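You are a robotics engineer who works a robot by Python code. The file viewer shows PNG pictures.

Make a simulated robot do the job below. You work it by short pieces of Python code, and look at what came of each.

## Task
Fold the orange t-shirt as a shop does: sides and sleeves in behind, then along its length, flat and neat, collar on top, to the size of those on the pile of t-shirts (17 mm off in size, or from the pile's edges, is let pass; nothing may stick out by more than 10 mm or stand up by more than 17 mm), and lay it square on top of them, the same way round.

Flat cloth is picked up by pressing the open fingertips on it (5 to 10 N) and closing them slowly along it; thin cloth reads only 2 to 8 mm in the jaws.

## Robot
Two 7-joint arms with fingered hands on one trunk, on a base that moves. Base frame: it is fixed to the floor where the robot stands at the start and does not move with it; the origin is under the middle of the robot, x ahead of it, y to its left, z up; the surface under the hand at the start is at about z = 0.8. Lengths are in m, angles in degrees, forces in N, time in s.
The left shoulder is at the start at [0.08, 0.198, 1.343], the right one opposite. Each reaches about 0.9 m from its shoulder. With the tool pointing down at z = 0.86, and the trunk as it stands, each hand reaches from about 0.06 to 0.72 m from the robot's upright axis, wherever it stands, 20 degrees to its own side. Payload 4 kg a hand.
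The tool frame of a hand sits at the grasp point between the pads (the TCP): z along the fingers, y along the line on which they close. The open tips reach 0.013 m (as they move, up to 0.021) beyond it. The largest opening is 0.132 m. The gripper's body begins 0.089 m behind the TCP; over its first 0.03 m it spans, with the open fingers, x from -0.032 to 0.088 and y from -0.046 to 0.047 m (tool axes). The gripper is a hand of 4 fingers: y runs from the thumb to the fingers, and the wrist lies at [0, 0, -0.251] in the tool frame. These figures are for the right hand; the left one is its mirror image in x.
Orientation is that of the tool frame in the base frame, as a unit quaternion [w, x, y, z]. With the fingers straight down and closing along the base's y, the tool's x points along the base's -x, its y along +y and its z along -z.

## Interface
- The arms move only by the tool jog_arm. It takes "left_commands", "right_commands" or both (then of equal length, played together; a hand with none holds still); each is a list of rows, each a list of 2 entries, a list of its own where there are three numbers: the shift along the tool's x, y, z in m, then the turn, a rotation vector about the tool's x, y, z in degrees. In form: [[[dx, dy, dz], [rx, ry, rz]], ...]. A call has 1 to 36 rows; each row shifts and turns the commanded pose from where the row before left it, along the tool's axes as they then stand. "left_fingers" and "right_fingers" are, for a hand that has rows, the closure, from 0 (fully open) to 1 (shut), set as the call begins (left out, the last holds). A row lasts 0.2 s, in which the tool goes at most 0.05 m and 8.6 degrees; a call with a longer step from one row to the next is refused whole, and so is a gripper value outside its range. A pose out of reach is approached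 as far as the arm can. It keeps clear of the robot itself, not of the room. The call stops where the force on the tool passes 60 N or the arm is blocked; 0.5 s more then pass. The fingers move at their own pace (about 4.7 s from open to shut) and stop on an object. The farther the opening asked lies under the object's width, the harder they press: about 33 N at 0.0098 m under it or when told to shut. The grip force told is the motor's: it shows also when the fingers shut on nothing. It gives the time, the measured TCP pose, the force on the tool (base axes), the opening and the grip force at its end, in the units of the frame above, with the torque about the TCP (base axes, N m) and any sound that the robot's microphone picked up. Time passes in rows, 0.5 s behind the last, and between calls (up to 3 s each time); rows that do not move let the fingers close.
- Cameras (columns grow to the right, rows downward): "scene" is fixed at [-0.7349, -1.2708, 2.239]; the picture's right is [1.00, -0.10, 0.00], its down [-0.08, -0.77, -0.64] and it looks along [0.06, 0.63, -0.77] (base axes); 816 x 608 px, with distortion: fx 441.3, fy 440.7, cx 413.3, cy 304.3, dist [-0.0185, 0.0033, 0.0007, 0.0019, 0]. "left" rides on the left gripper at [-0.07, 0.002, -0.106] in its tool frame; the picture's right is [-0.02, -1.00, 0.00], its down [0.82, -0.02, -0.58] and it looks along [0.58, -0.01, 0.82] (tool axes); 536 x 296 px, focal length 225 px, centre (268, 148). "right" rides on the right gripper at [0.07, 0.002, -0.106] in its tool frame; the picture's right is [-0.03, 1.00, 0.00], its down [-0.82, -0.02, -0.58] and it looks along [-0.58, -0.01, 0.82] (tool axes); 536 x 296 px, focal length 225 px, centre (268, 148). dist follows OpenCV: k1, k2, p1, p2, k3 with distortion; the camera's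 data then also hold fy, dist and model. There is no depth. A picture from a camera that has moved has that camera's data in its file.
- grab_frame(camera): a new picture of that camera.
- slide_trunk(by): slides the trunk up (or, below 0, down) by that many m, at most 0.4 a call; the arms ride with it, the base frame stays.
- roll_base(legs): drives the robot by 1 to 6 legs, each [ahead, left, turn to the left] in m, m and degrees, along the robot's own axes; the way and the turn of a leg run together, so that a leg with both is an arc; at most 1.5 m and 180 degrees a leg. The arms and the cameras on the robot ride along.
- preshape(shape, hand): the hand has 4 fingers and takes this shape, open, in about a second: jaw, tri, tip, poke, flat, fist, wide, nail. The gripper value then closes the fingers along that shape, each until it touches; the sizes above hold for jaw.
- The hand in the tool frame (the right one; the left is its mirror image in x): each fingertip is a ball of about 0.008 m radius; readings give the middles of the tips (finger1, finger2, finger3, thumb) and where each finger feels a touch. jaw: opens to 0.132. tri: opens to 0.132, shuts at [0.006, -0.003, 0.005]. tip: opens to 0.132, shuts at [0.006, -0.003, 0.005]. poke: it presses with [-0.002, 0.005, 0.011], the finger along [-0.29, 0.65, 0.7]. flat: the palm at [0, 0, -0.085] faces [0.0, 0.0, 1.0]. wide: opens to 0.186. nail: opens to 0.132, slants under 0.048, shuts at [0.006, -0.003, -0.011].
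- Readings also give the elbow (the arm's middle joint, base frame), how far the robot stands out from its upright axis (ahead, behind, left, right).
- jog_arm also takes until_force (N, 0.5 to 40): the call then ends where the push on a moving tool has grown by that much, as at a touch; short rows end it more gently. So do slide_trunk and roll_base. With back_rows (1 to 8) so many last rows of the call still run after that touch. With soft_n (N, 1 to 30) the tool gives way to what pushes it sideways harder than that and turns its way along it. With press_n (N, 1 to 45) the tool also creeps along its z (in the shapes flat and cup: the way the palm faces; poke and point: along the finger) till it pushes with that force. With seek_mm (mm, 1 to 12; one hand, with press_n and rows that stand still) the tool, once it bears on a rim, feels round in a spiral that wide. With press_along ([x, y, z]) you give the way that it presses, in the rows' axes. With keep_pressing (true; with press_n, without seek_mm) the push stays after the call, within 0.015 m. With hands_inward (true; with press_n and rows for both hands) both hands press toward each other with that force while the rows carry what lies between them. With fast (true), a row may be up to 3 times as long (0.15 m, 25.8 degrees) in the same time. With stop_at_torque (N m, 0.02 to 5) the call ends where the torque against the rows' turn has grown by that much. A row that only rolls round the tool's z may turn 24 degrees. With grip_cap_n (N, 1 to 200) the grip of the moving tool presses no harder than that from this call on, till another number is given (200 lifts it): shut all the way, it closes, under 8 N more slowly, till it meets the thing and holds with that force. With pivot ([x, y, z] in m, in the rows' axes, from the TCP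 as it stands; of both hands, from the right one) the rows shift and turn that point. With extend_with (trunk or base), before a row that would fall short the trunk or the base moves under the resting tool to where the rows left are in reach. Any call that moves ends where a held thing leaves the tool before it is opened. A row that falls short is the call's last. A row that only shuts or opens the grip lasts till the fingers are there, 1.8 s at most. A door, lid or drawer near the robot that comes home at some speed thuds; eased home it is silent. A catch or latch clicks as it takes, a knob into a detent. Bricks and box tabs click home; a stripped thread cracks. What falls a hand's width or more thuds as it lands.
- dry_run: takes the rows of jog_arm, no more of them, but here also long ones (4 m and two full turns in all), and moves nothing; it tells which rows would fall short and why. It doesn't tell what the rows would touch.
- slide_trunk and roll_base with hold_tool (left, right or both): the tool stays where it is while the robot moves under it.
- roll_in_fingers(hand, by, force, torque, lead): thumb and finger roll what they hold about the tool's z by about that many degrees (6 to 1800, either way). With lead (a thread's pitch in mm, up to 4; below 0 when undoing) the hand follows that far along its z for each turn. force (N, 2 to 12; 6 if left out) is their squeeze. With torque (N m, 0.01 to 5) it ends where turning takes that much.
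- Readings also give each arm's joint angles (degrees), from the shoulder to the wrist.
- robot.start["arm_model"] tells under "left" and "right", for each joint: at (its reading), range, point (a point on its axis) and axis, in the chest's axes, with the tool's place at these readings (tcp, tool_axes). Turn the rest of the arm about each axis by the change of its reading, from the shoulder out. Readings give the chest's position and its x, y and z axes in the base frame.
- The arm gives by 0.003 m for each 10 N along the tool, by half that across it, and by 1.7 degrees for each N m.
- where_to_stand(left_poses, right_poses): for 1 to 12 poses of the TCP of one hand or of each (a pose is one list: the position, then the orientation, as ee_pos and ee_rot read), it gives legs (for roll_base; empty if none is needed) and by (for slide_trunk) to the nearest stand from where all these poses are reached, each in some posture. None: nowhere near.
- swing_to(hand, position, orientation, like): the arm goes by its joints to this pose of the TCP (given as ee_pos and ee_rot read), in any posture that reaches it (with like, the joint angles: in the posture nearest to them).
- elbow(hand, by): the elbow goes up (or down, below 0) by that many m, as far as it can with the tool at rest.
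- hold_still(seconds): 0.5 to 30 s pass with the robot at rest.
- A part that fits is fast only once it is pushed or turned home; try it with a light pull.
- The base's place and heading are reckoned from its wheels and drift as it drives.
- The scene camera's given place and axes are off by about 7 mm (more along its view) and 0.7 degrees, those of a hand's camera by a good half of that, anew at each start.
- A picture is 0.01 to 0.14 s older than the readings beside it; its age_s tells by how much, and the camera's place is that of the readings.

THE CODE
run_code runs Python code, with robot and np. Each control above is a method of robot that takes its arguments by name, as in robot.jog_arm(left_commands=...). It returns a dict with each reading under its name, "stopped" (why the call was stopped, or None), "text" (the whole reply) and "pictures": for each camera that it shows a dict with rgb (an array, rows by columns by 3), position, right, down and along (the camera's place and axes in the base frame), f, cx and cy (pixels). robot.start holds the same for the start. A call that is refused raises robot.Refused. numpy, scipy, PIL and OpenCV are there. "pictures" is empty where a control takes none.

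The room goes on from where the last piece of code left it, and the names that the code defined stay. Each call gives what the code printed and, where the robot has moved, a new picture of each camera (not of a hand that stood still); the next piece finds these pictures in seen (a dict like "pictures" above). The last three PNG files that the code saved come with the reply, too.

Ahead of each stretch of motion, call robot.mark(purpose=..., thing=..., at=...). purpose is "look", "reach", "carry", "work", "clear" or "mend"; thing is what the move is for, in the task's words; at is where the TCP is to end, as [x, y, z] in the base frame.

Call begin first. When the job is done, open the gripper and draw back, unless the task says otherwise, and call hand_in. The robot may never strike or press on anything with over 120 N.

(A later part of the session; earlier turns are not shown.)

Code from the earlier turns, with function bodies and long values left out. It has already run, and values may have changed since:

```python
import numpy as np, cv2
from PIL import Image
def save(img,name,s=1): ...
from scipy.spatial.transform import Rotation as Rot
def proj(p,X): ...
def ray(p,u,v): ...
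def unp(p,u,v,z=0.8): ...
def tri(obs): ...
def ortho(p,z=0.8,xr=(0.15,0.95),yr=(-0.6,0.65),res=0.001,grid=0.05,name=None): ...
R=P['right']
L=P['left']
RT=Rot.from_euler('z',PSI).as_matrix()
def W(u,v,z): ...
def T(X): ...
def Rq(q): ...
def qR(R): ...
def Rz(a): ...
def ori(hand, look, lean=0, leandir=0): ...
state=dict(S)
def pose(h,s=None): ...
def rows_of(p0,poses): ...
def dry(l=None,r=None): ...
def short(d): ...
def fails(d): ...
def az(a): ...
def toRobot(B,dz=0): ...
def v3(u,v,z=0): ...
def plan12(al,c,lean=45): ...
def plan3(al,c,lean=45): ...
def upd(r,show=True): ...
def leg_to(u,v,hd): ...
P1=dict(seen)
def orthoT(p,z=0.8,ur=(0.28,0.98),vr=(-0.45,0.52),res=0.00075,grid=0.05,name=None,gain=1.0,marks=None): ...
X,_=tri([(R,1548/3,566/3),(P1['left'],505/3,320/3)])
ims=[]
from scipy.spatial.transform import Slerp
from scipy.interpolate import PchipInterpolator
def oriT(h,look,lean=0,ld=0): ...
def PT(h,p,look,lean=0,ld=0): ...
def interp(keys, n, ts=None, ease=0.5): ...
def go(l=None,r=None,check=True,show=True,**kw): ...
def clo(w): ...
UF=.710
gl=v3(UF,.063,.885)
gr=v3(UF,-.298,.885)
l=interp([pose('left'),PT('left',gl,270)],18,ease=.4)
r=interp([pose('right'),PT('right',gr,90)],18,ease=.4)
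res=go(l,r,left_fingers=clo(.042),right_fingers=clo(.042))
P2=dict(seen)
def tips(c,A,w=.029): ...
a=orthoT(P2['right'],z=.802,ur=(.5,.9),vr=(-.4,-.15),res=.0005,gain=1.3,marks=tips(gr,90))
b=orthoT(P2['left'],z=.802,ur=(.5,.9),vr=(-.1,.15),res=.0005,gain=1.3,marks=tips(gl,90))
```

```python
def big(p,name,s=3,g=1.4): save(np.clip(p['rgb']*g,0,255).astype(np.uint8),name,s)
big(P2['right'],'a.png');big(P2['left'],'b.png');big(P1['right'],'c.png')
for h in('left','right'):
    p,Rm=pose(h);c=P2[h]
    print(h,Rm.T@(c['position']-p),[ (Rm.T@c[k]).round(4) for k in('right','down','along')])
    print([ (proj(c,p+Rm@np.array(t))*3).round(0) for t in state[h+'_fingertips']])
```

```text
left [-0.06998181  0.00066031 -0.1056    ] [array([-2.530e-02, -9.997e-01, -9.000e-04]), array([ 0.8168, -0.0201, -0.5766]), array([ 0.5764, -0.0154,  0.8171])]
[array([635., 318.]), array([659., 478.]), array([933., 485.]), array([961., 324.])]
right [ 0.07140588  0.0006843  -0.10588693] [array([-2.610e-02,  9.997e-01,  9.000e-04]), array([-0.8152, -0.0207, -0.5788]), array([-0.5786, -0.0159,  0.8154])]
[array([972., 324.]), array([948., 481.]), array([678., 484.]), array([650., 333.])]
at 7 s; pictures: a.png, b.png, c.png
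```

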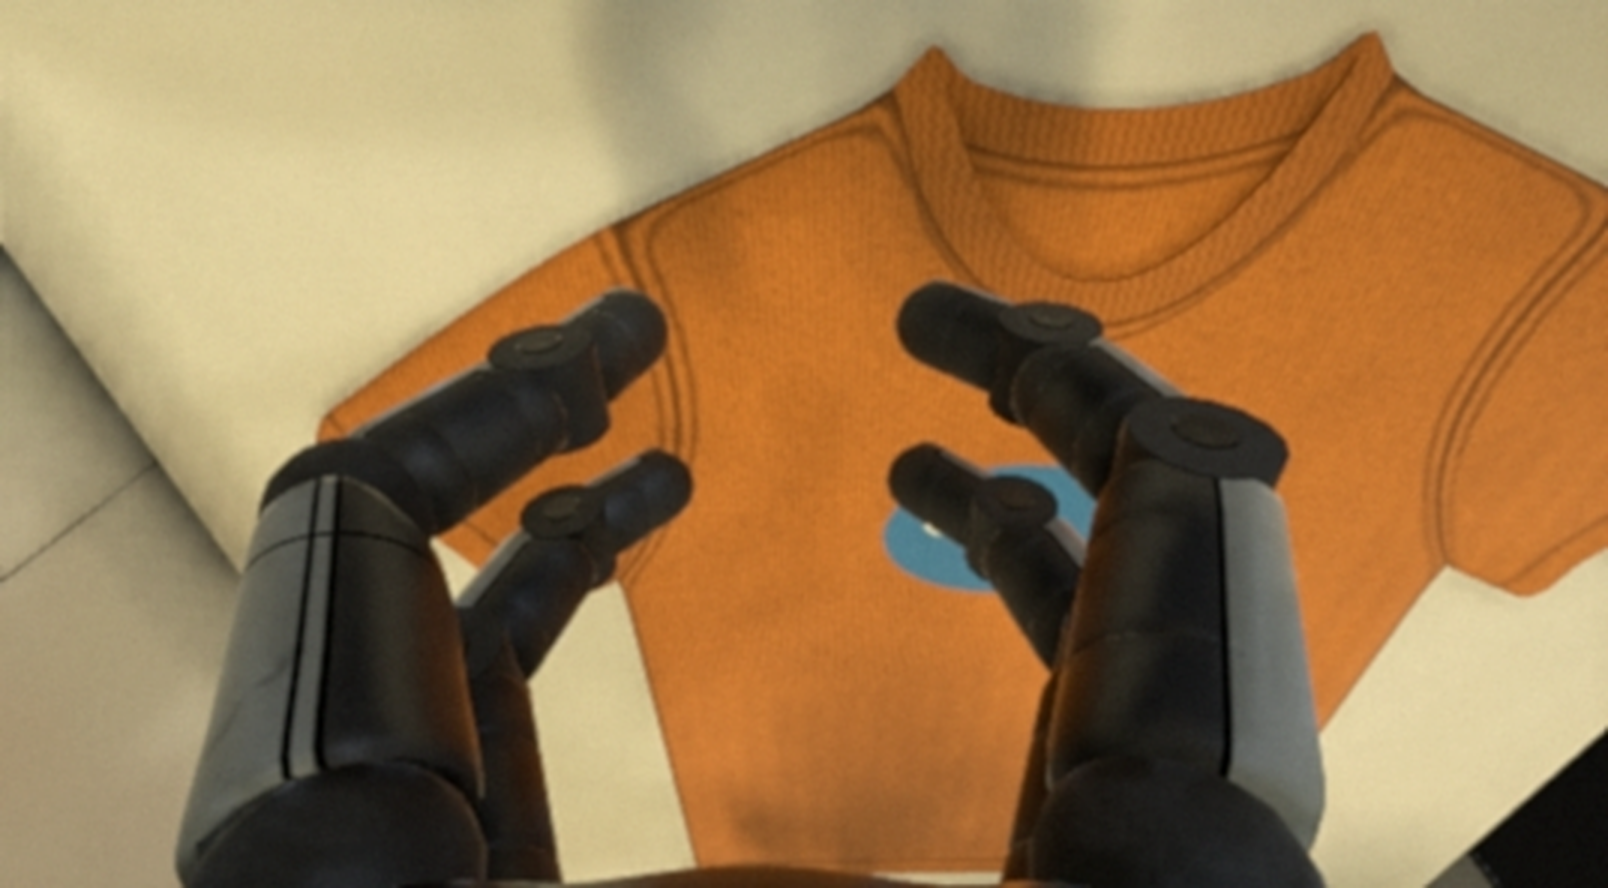

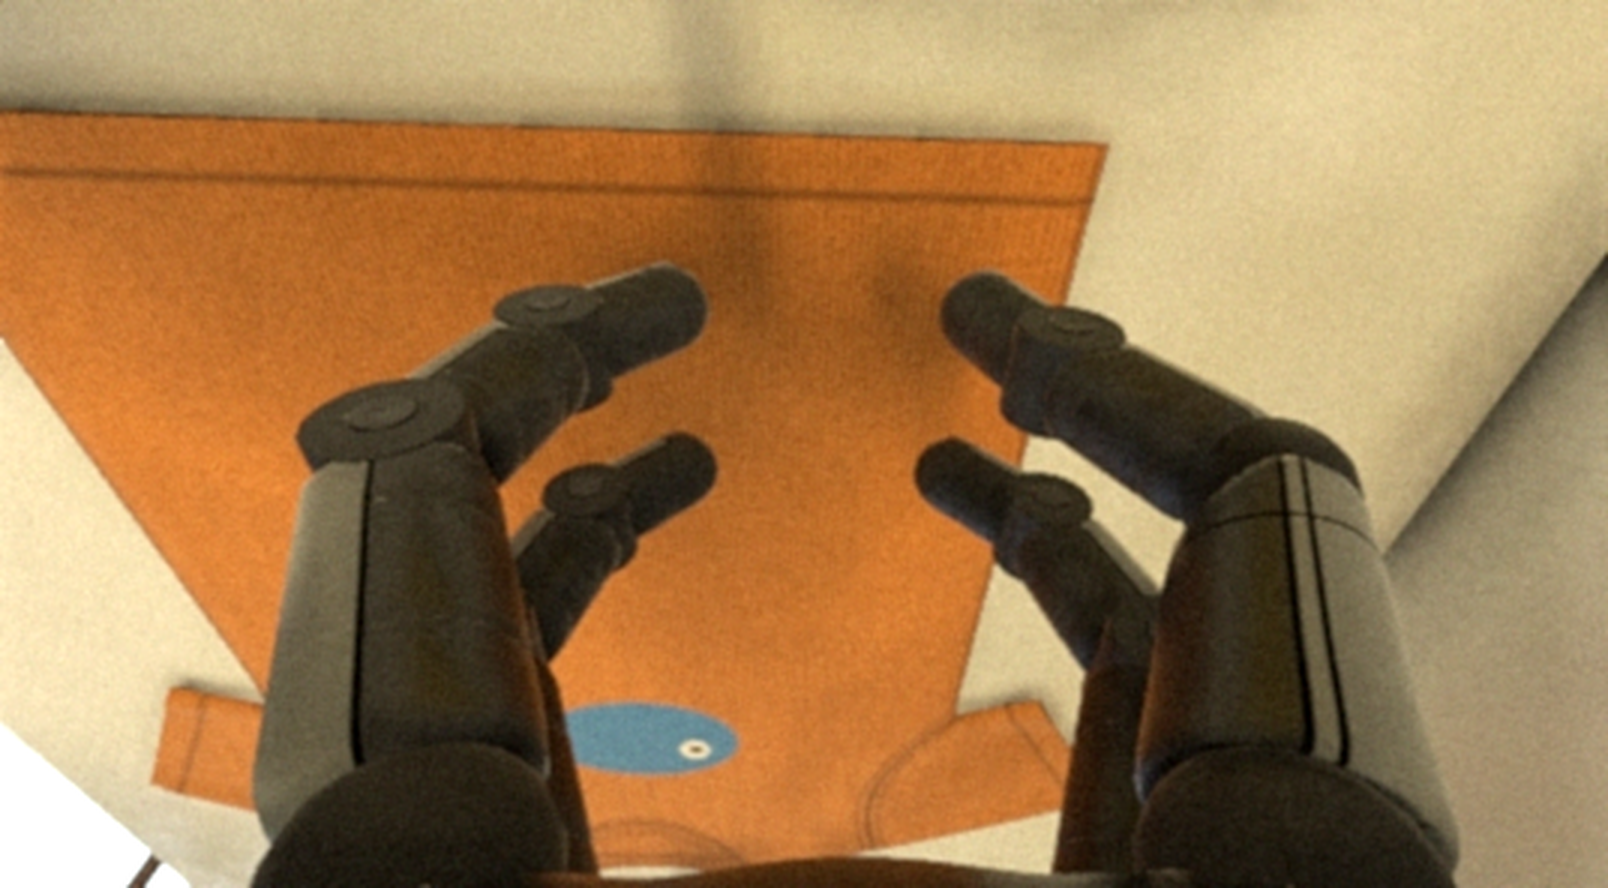

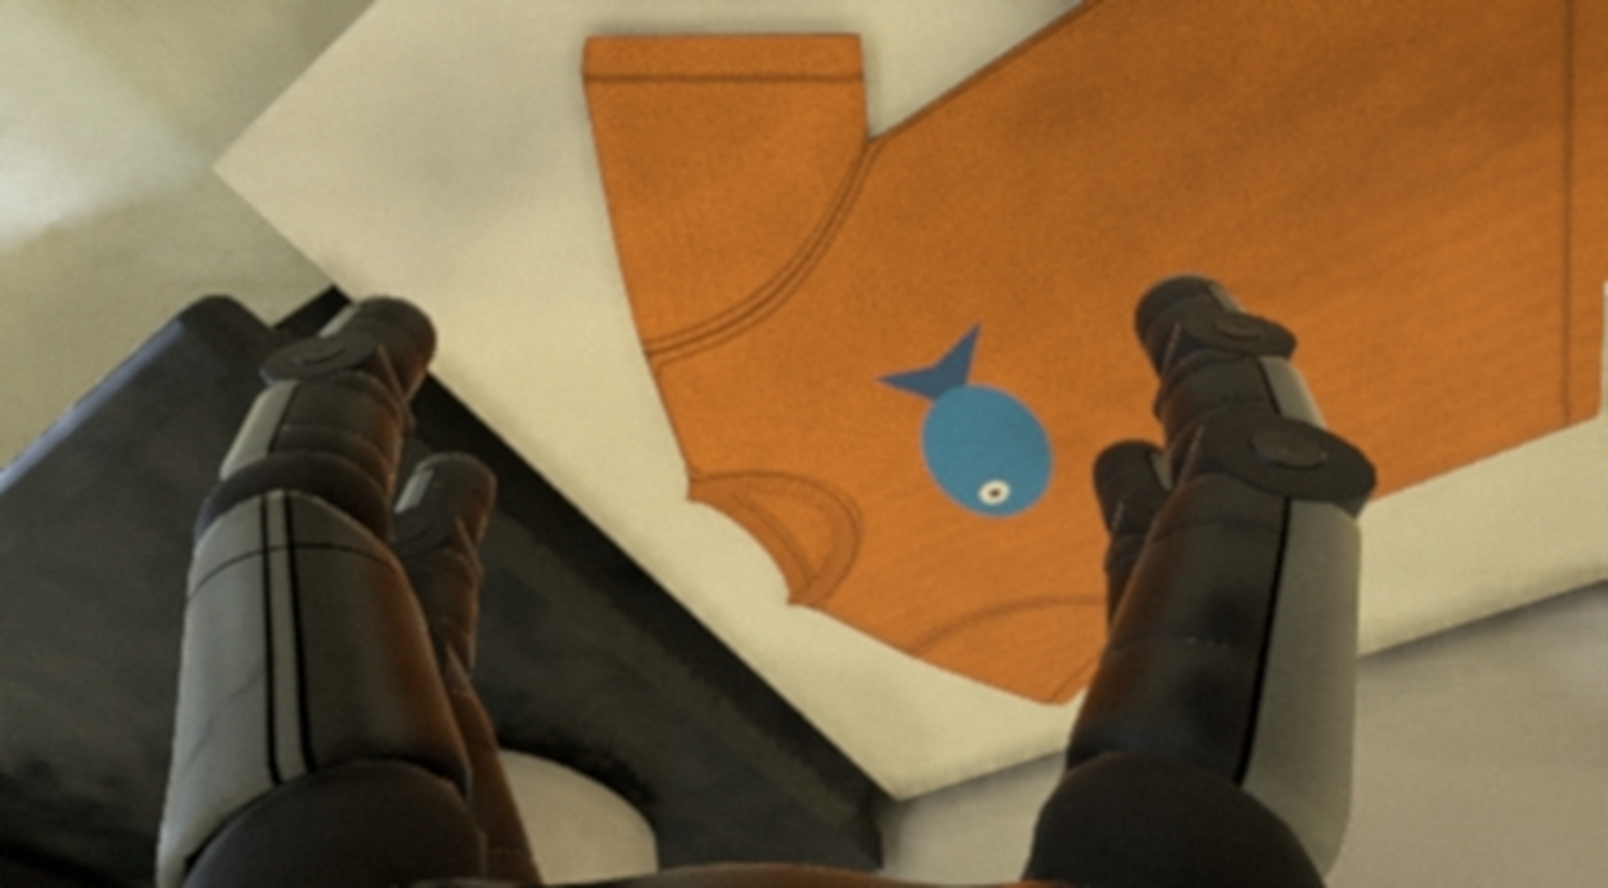

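```python
from scipy.optimize import least_squares
def corr(p,x,odo=None):
    q=dict(p); A=np.stack([p['right'],p['down'],p['along']],1)
    u_,_,vt=np.linalg.svd(A);A=u_@vt
    A2=A@Rot.from_rotvec(x[3:6]).as_matrix(); pos=p['position']+A@x[:3]
    if odo is not None:
        Q=Rz(np.degrees(odo[2]));A2=Q@A2;pos=Q@pos+v3(odo[0],odo[1])
    q['position']=pos;q['right'],q['down'],q['along']=A2.T
    return q
views={'R0':(R,'right',1),'L0':(L,'left',1),'R1':(P1['right'],'right',0),'L1':(P1['left'],'left',0),'R2':(P2['right'],'right',0),'L2':(P2['left'],'left',0)}
obs={'neck_near':{'R0':(647,584),'R1':(688,499),'R2':(1377,31)},
'neck_far':{'R0':(692,684),'R1':(789,602),'R2':(934,44)},
'pit_near':{'R0':(919,398),'R1':(869,139),'L1':(1370,230),'R2':(1446,565)},
'pit_far':{'R0':(953,744),'R2':(619,580),'L2':(955,714)},
'sl_near_bot':{'R0':(942,330),'R1':(861,34),'L1':(1344,312),'R2':(1528,599),'L2':(171,687)},
'sl_near_top':{'R0':(742,253),'L0':(1567,122),'R1':(588,37),'L1':(1551,321),'L2':(151,785)},
'sl_far_bot':{'R0':(972,769),'L2':(1038,701)},
'eye':{'R0':(896,649),'R1':(994,492),'L2':(695,749)},
'hem_near':{'R0':(1451,317),'L1':(856,455)},
'hem_far':{'R1':(1599,416),'L2':(1107,144)},
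'tbl':{'R0':(339,207),'R1':(213,167)},'tblfar':{'R0':(706,856),'R1':(899,800)}}
tipobs={'left':[(665,308),(684,467),(949,474),(981,313)],'right':[(937,322),(923,479),(658,485),(626,330)]}
names=list(obs)
X0=np.array([unp(views[list(obs[k])[0]][0],*(np.array(list(obs[k].values())[0])/3))[:2] for k in names])
def resid(x):
    cx={'left':x[:6],'right':x[6:12]};odo=x[12:15];z=x[15];XY=x[16:].reshape(-1,2);r=[]
    for k,xy in zip(names,XY):
        for vn,uv in obs[k].items():
            p,h,o=views[vn];r+=list((proj(corr(p,cx[h],odo if o else None),v3(*xy,z-(.002 if 'tbl' in k else 0)))-np.array(uv)/3)/0.7)
    for h in tipobs:
        p,Rm=pose(h)
        for t,uv in zip(state[h+'_fingertips'],tipobs[h]): r+=list((proj(corr(P2[h],cx[h]),p+Rm@np.array(t))-np.array(uv)/3)/1.5)
    r+=list(x[[0,1,2,6,7,8]]/.004)+list(x[[3,4,5,9,10,11]]/.007)+list(odo/[.005,.005,.01])+[(z-.802)/.005]
    return np.array(r)
sol=least_squares(resid,np.r_[np.zeros(15),.802,X0.ravel()])
x=sol.x;print('rms',np.sqrt(np.mean(sol.fun**2)));print(x[:6].round(4),x[6:12].round(4),x[12:16].round(4))
CAL={'left':x[:6].copy(),'right':x[6:12].copy()};ODO0=x[12:15].copy()
for k,xy in zip(names,x[16:].reshape(-1,2)): print(k,T(v3(*xy))[:2].round(4))
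def cam(h,src=None): return corr((src or seen)[h],CAL[h])
```

```text
rms 0.7281500989242623
[-0.005   0.0023 -0.0022 -0.0009  0.005  -0.0015] [ 0.0055  0.0013 -0.0037  0.0067 -0.0062 -0.0027] [-1.000e-04  1.000e-03  1.700e-03  8.004e-01]
neck_near [ 0.5638 -0.3537]
neck_far [ 0.6718 -0.3541]
pit_near [ 0.453  -0.1667]
pit_far [ 0.7864 -0.1666]
sl_near_bot [ 0.4155 -0.1516]
sl_near_top [ 0.3601 -0.2412]
sl_far_bot [ 0.8246 -0.1535]
eye [ 0.6571 -0.2   ]
hem_near [0.4544 0.0947]
hem_far [0.7854 0.0954]
tbl [ 0.3073 -0.4147]
tblfar [ 0.9378 -0.4139]
at 7 s; pictures: none, as the robot has not moved
```

```python
robot.mark(purpose='reach',thing='orange t-shirt',at=W(UF,-.295,.814).tolist())
upd(robot.slide_trunk(by=-0.05))
gl=v3(UF,.066,.818); gr=v3(UF,-.295,.818)
go(interp([pose('left'),PT('left',gl,270)],3),interp([pose('right'),PT('right',gr,90)],3))
Z=[[0,0,0],[0,0,0]]
res=upd(robot.jog_arm(left_commands=[Z]*4,right_commands=[Z]*4,press_n=7));print(res['text'])
```

```text
t 8.1 stopped: None base [0.1992, 0.1512, -22.2] trunk [-0.703, 0.137]
  left uvz [0.7076 0.0635 0.8371] F [0.7, 0.3, 1.8] w 0.0421 grip 0.1 J [1.3, -19.9, 52.9, 77.9, 123.2, 143.7, -26.7]
  right uvz [ 0.7083 -0.2977  0.8372] F [-1.1, -0.3, 0.4] w 0.0416 grip 0.0 J [-9.7, 29.3, 41.3, 19.5, 144.9, 109.2, -56.4]
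t 9.2 stopped: None base [0.1992, 0.1512, -22.2] trunk [-0.703, 0.137]
  left uvz [0.711  0.0651 0.8173] F [-0.4, 0.1, 0.3] w 0.0421 grip 0.0 J [1.8, -18.1, 48.4, 78.2, 126.7, 139.1, -23.8]
  right uvz [ 0.7101 -0.295   0.8174] F [-0.2, 0.4, 0.7] w 0.0416 grip 0.1 J [-10.1, 30.9, 37.1, 19.5, 146.6, 105.7, -54.8]
t 10.5 stopped: None base [0.1992, 0.1512, -22.2] trunk [-0.703, 0.137]
  left uvz [0.711  0.0653 0.8159] F [-0.9, -0.7, 8.7] w 0.0426 grip 0.0 J [1.9, -17.6, 47.8, 78.0, 127.3, 138.5, -23.4]
  right uvz [ 0.7097 -0.2951  0.8157] F [0.0, 0.8, 7.3] w 0.0421 grip 0.1 J [-10.0, 31.6, 36.0, 19.5, 147.0, 105.0, -54.5]
t: 10.5
left_ee_pos: [0.692, 0.1757, 0.8159]
left_ee_rot: [0.001, 0.761, -0.649, 0.001]
left_ft_force: [-0.9, -0.7, 8.7]
left_mean force: [-0.53, -0.57, 6.11]
left_ft_torque: [-0.1, 0.1, 0.03]
left_width: 0.0426
left_finger_force: 0.0
left_shape: jaw
left_fingertips: [[-0.0183, 0.0292, 0.0055], [0.0179, 0.0286, 0.0055], [0.0177, -0.0286, 0.0047], [-0.0179, -0.029, 0.0046]]
left_joint angles: [1.9, -17.6, 47.8, 78.0, 127.3, 138.5, -23.4]
left_elbow: [0.409, 0.281, 1.006]
right_ee_pos: [0.7471, -0.1805, 0.8157]
right_ee_rot: [-0.001, 0.762, -0.648, 0.001]
right_ft_force: [0.0, 0.8, 7.3]
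right_mean force: [0.02, 0.66, 5.65]
right_ft_torque: [-0.22, 0.16, 0.0]
right_width: 0.0421
right_finger_force: 0.1
right_shape: jaw
right_fingertips: [[0.0183, 0.0292, 0.0049], [-0.0179, 0.0285, 0.0053], [-0.0173, -0.0282, 0.0054], [0.0179, -0.0285, 0.0051]]
right_joint angles: [-10.0, 31.6, 36.0, 19.5, 147.0, 105.0, -54.5]
right_elbow: [0.449, -0.116, 1.12]
left joints allow a turn about the tool's z of: [160.0, -210.0]
right joints allow a turn about the tool's z of: [230.0, -120.0]
trunk travel left (down, up): [-0.703, 0.137]
robot x, y, heading: [0.1992, 0.1512, -22.2]
stands out: [0.7, 0.28, 0.3, 0.28]
chest position: [0.2002, 0.1508, 1.2933]
chest axes: [[0.9254, -0.3789, -0.001], [0.3789, 0.9254, 0.0001], [0.0009, -0.0004, 1.0]]
at 10 s; pictures: scene, right, left
```

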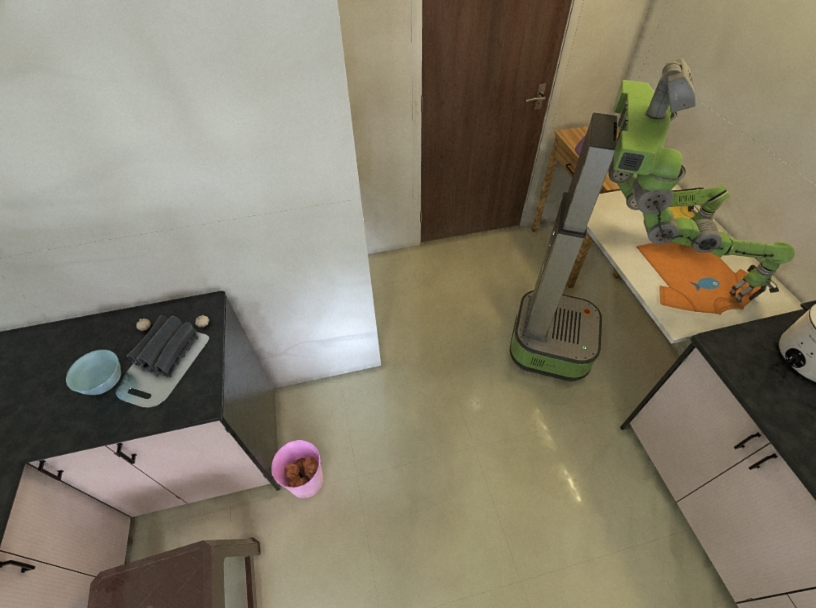

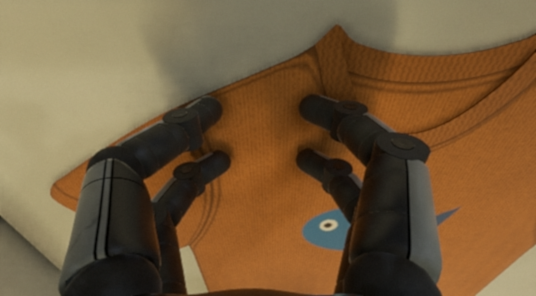

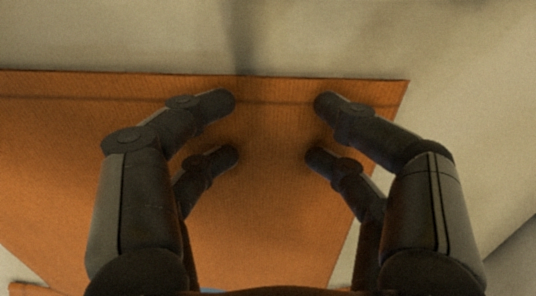

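```python
robot.mark(purpose='work',thing='orange t-shirt',at=state['right_ee_pos'])
res=upd(robot.jog_arm(left_commands=[Z]*8,right_commands=[Z]*8,left_fingers=1,right_fingers=1,press_n=7));print(res['text'])
```

```text
t 14.4 stopped: None base [0.1992, 0.1512, -22.2] trunk [-0.703, 0.137]
  left uvz [0.711  0.0652 0.817 ] F [1.1, 0.1, 6.7] w 0.0 grip 32.8 J [1.8, -17.8, 47.9, 78.4, 127.2, 138.5, -23.3]
  right uvz [ 0.7107 -0.2949  0.816 ] F [0.1, 0.7, 7.5] w 0.0 grip 32.6 J [-10.0, 31.7, 35.9, 19.5, 147.1, 104.9, -54.5]
t: 14.4
left_ee_pos: [0.6921, 0.1756, 0.817]
left_ee_rot: [-0.001, 0.761, -0.649, 0.003]
left_ft_force: [1.1, 0.1, 6.7]
left_mean force: [0.5, 0.12, 6.7]
left_ft_torque: [-0.21, -0.03, 0.14]
left_width: 0.0
left_finger_force: 32.8
left_shape: jaw
left_fingertips: [[-0.0182, 0.0113, 0.0045], [0.0179, 0.0084, 0.0054], [0.0184, -0.0072, 0.0046], [-0.0181, -0.0052, 0.0043]]
left_joint angles: [1.8, -17.8, 47.9, 78.4, 127.2, 138.5, -23.3]
left_elbow: [0.408, 0.2821, 1.006]
right_ee_pos: [0.7481, -0.1801, 0.816]
right_ee_rot: [-0.002, 0.762, -0.648, 0.002]
right_ft_force: [0.1, 0.7, 7.5]
right_mean force: [0.37, 1.02, 6.39]
right_ft_torque: [-0.12, 0.11, 0.02]
right_width: 0.0
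right_finger_force: 32.6
right_shape: jaw
right_fingertips: [[0.0181, 0.0121, 0.0047], [-0.0189, 0.0091, 0.0051], [-0.0178, -0.0073, 0.0056], [0.0179, -0.0043, 0.0061]]
right_joint angles: [-10.0, 31.7, 35.9, 19.5, 147.1, 104.9, -54.5]
right_elbow: [0.45, -0.116, 1.12]
left joints allow a turn about the tool's z of: [160.0, -210.0]
right joints allow a turn about the tool's z of: [230.0, -120.0]
trunk travel left (down, up): [-0.703, 0.137]
robot x, y, heading: [0.1992, 0.1512, -22.2]
stands out: [0.69, 0.28, 0.29, 0.28]
chest position: [0.2005, 0.1512, 1.2933]
chest axes: [[0.9254, -0.3789, -0.001], [0.3789, 0.9254, -0.0002], [0.0011, -0.0002, 1.0]]
at 14 s; pictures: scene, right, left
```

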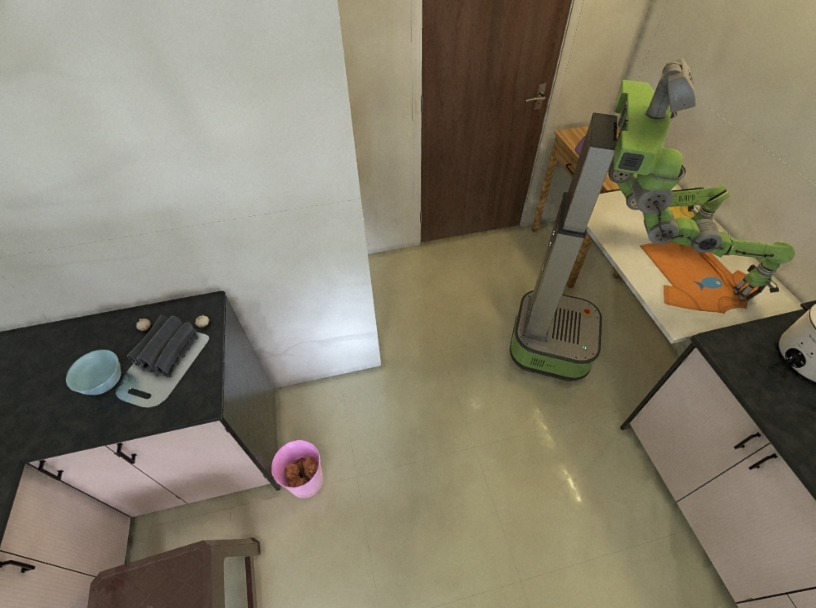

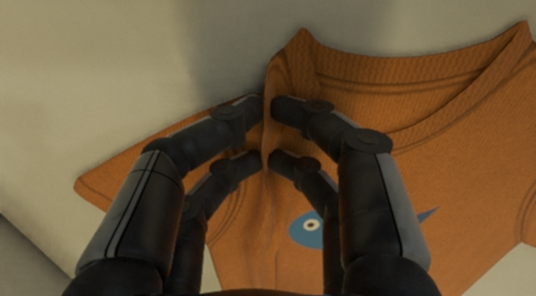

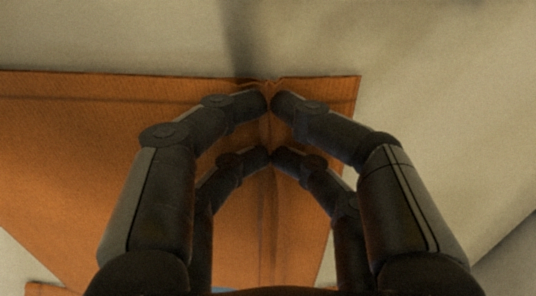

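```python
P3=dict(seen)
big(P3['right'],'a.png');big(P3['left'],'b.png')
a=orthoT(cam('right'),z=.802,ur=(.5,.9),vr=(-.4,-.15),res=.0005,gain=1.3)
b=orthoT(cam('left'),z=.802,ur=(.5,.9),vr=(-.1,.15),res=.0005,gain=1.3)
Image.fromarray(np.hstack([b,a])).save('c.png')
```

```text
at 14 s; pictures: a.png, b.png, c.png
```

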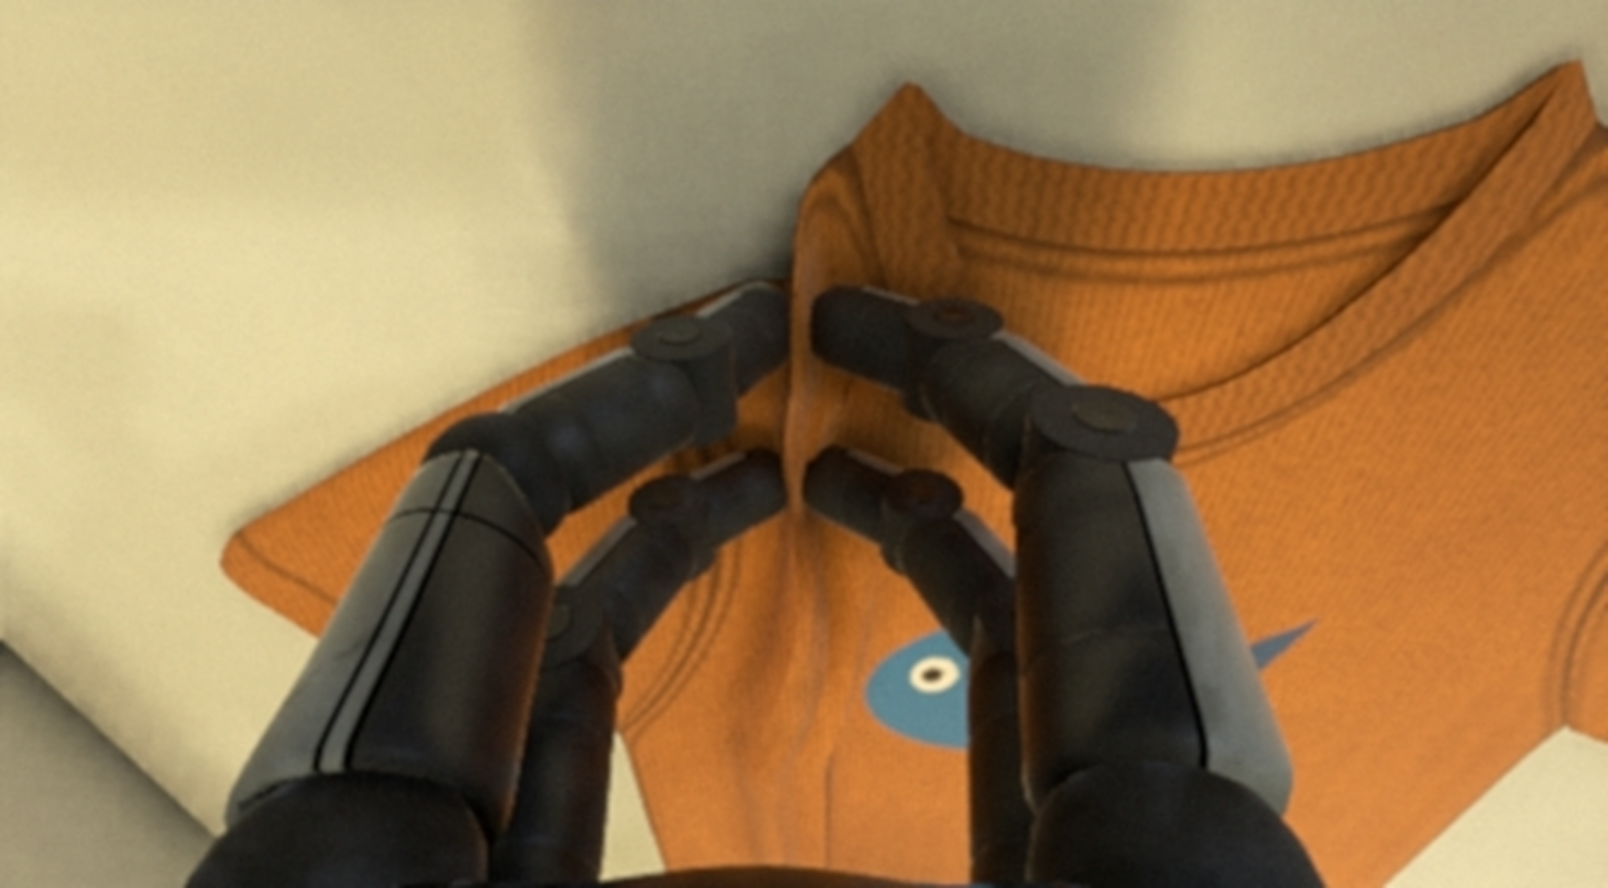

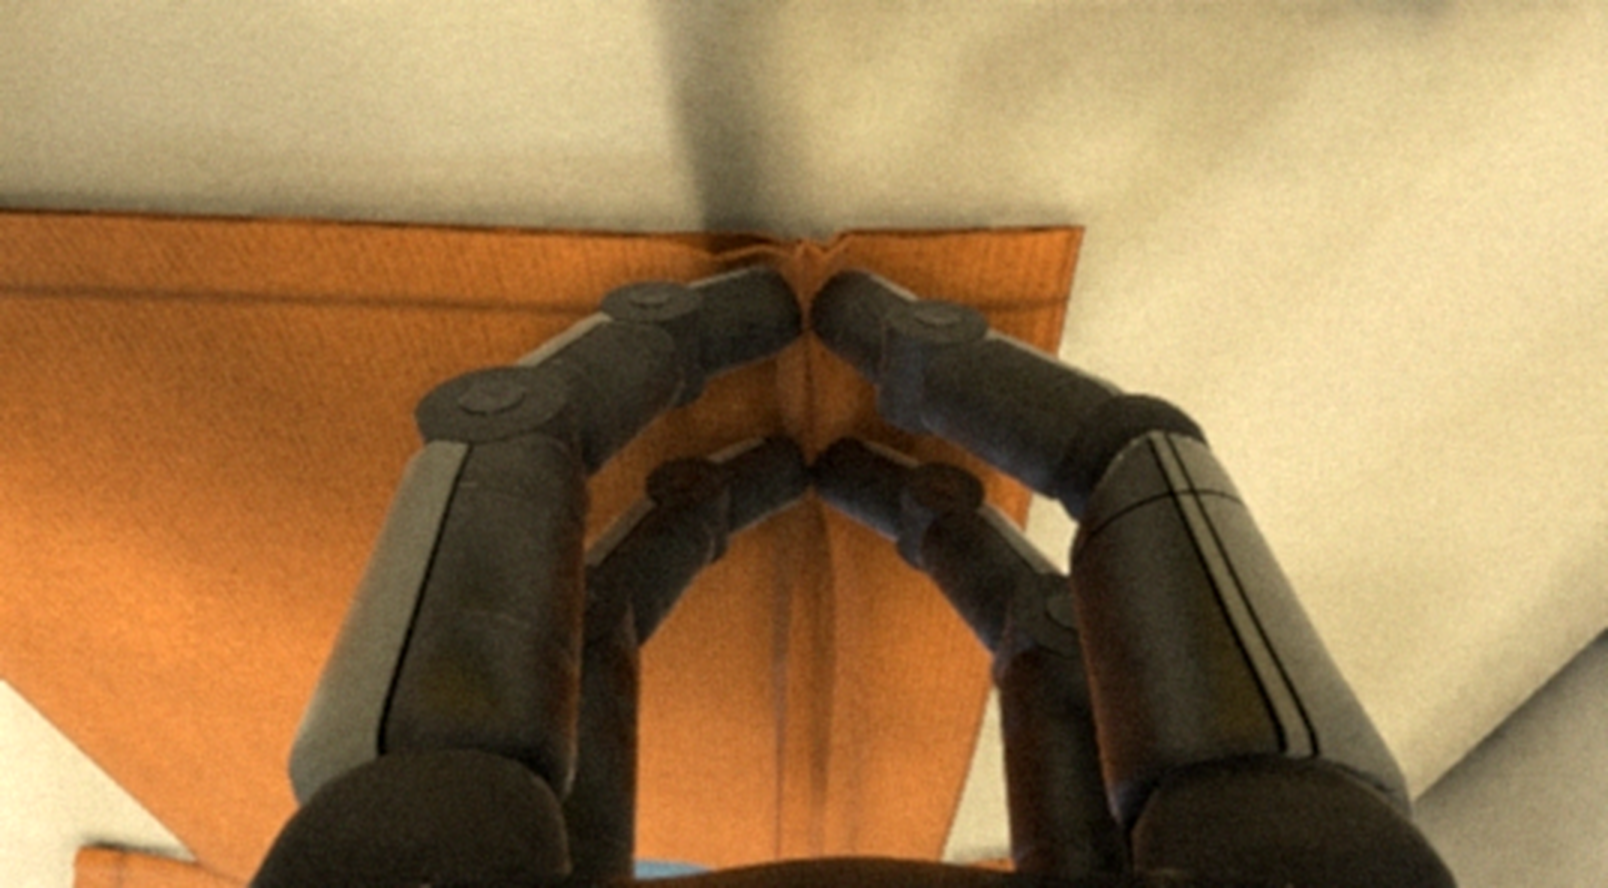

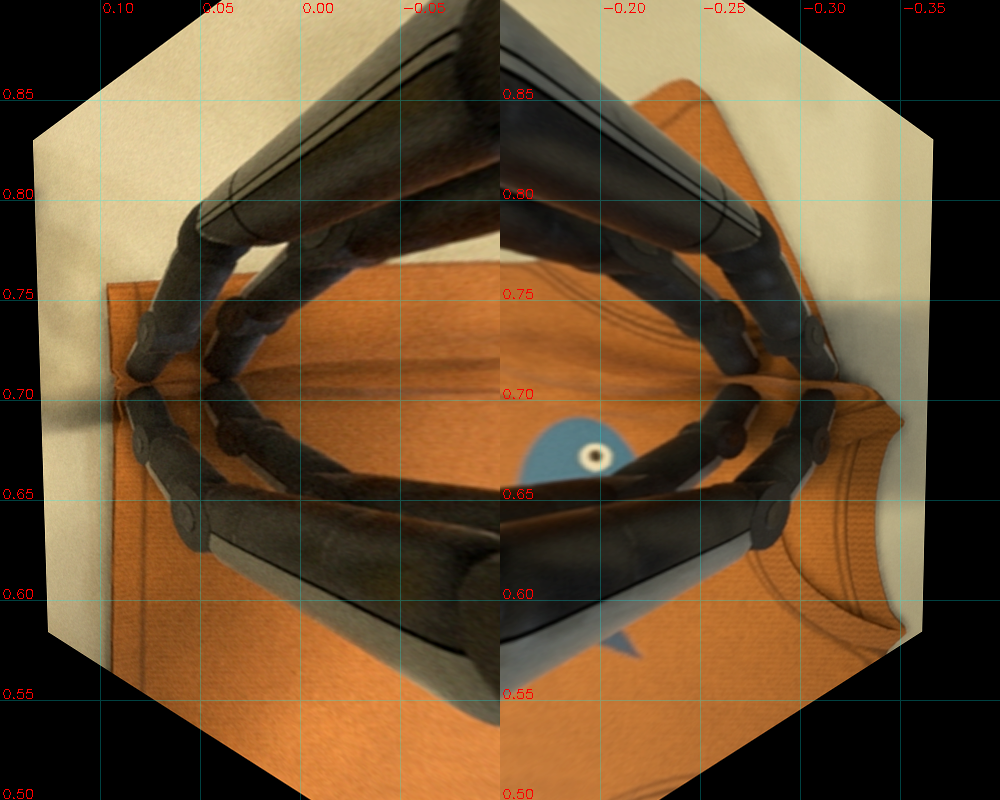

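```python
D=0.361
def pair(m,A,ln,d=D):
    return PT('left',m+d/2*az(A),A+180,ln,A+90),PT('right',m-d/2*az(A),A,ln,A+90)
m1=v3(.712,-.118,.90)
pl,pr=pair(m1,90,6)
robot.mark(purpose='work',thing='orange t-shirt',at=pr[0].tolist())
res=go(interp([pose('left'),pl],7,ease=.8),interp([pose('right'),pr],7,ease=.8))
print(res['text'])
big(cam('right') if False else robot.grab_frame(camera='right')['pictures']['right'],'a.png')
big(robot.grab_frame(camera='left')['pictures']['left'],'b.png')
def scn(name='c.png'):
    p=robot.grab_frame(camera='scene')['pictures']['scene'];save(p['rgb'][170:350,590:816],name,6);return p
scn();
```

```text
t 16.2 stopped: None base [0.1992, 0.1512, -22.2] trunk [-0.703, 0.137]
  left uvz [0.7113 0.0624 0.8964] F [-0.9, -1.2, -0.9] w 0.0 grip 32.8 J [-0.6, -25.6, 63.8, 80.7, 114.6, 150.3, -32.0]
  right uvz [ 0.7112 -0.299   0.8962] F [-0.7, 1.6, -0.8] w 0.0 grip 33.3 J [-8.8, 21.2, 54.1, 25.0, 143.1, 116.7, -61.4]
t: 16.2
left_ee_pos: [0.6928, 0.1729, 0.8964]
left_ee_rot: [-0.038, 0.758, -0.651, 0.034]
left_ft_force: [-0.9, -1.2, -0.9]
left_ft_torque: [0.07, -0.12, -0.05]
left_width: 0.0
left_finger_force: 32.8
left_shape: jaw
left_fingertips: [[-0.0182, 0.0113, 0.0045], [0.0179, 0.0084, 0.0054], [0.0184, -0.0072, 0.0046], [-0.0181, -0.0052, 0.0043]]
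left_joint angles: [-0.6, -25.6, 63.8, 80.7, 114.6, 150.3, -32.0]
left_elbow: [0.403, 0.281, 1.032]
right_ee_pos: [0.7492, -0.1841, 0.8962]
right_ee_rot: [-0.037, 0.761, -0.647, 0.032]
right_ft_force: [-0.7, 1.6, -0.8]
right_ft_torque: [-0.13, 0.08, -0.11]
right_width: 0.0
right_finger_force: 33.3
right_shape: jaw
right_fingertips: [[0.0173, 0.0116, 0.0051], [-0.0189, 0.0091, 0.0051], [-0.0178, -0.0073, 0.0056], [0.0179, -0.0043, 0.0061]]
right_joint angles: [-8.8, 21.2, 54.1, 25.0, 143.1, 116.7, -61.4]
right_elbow: [0.424, -0.116, 1.129]
left joints allow a turn about the tool's z of: [150.0, -210.0]
right joints allow a turn about the tool's z of: [240.0, -110.0]
trunk travel left (down, up): [-0.703, 0.137]
robot x, y, heading: [0.1992, 0.1512, -22.2]
stands out: [0.69, 0.28, 0.29, 0.28]
chest position: [0.202, 0.1505, 1.2932]
chest axes: [[0.9254, -0.3789, -0.0024], [0.3789, 0.9254, -0.0002], [0.0023, -0.0007, 1.0]]
at 17 s; pictures: scene, right, left, a.png, b.png, c.png
```

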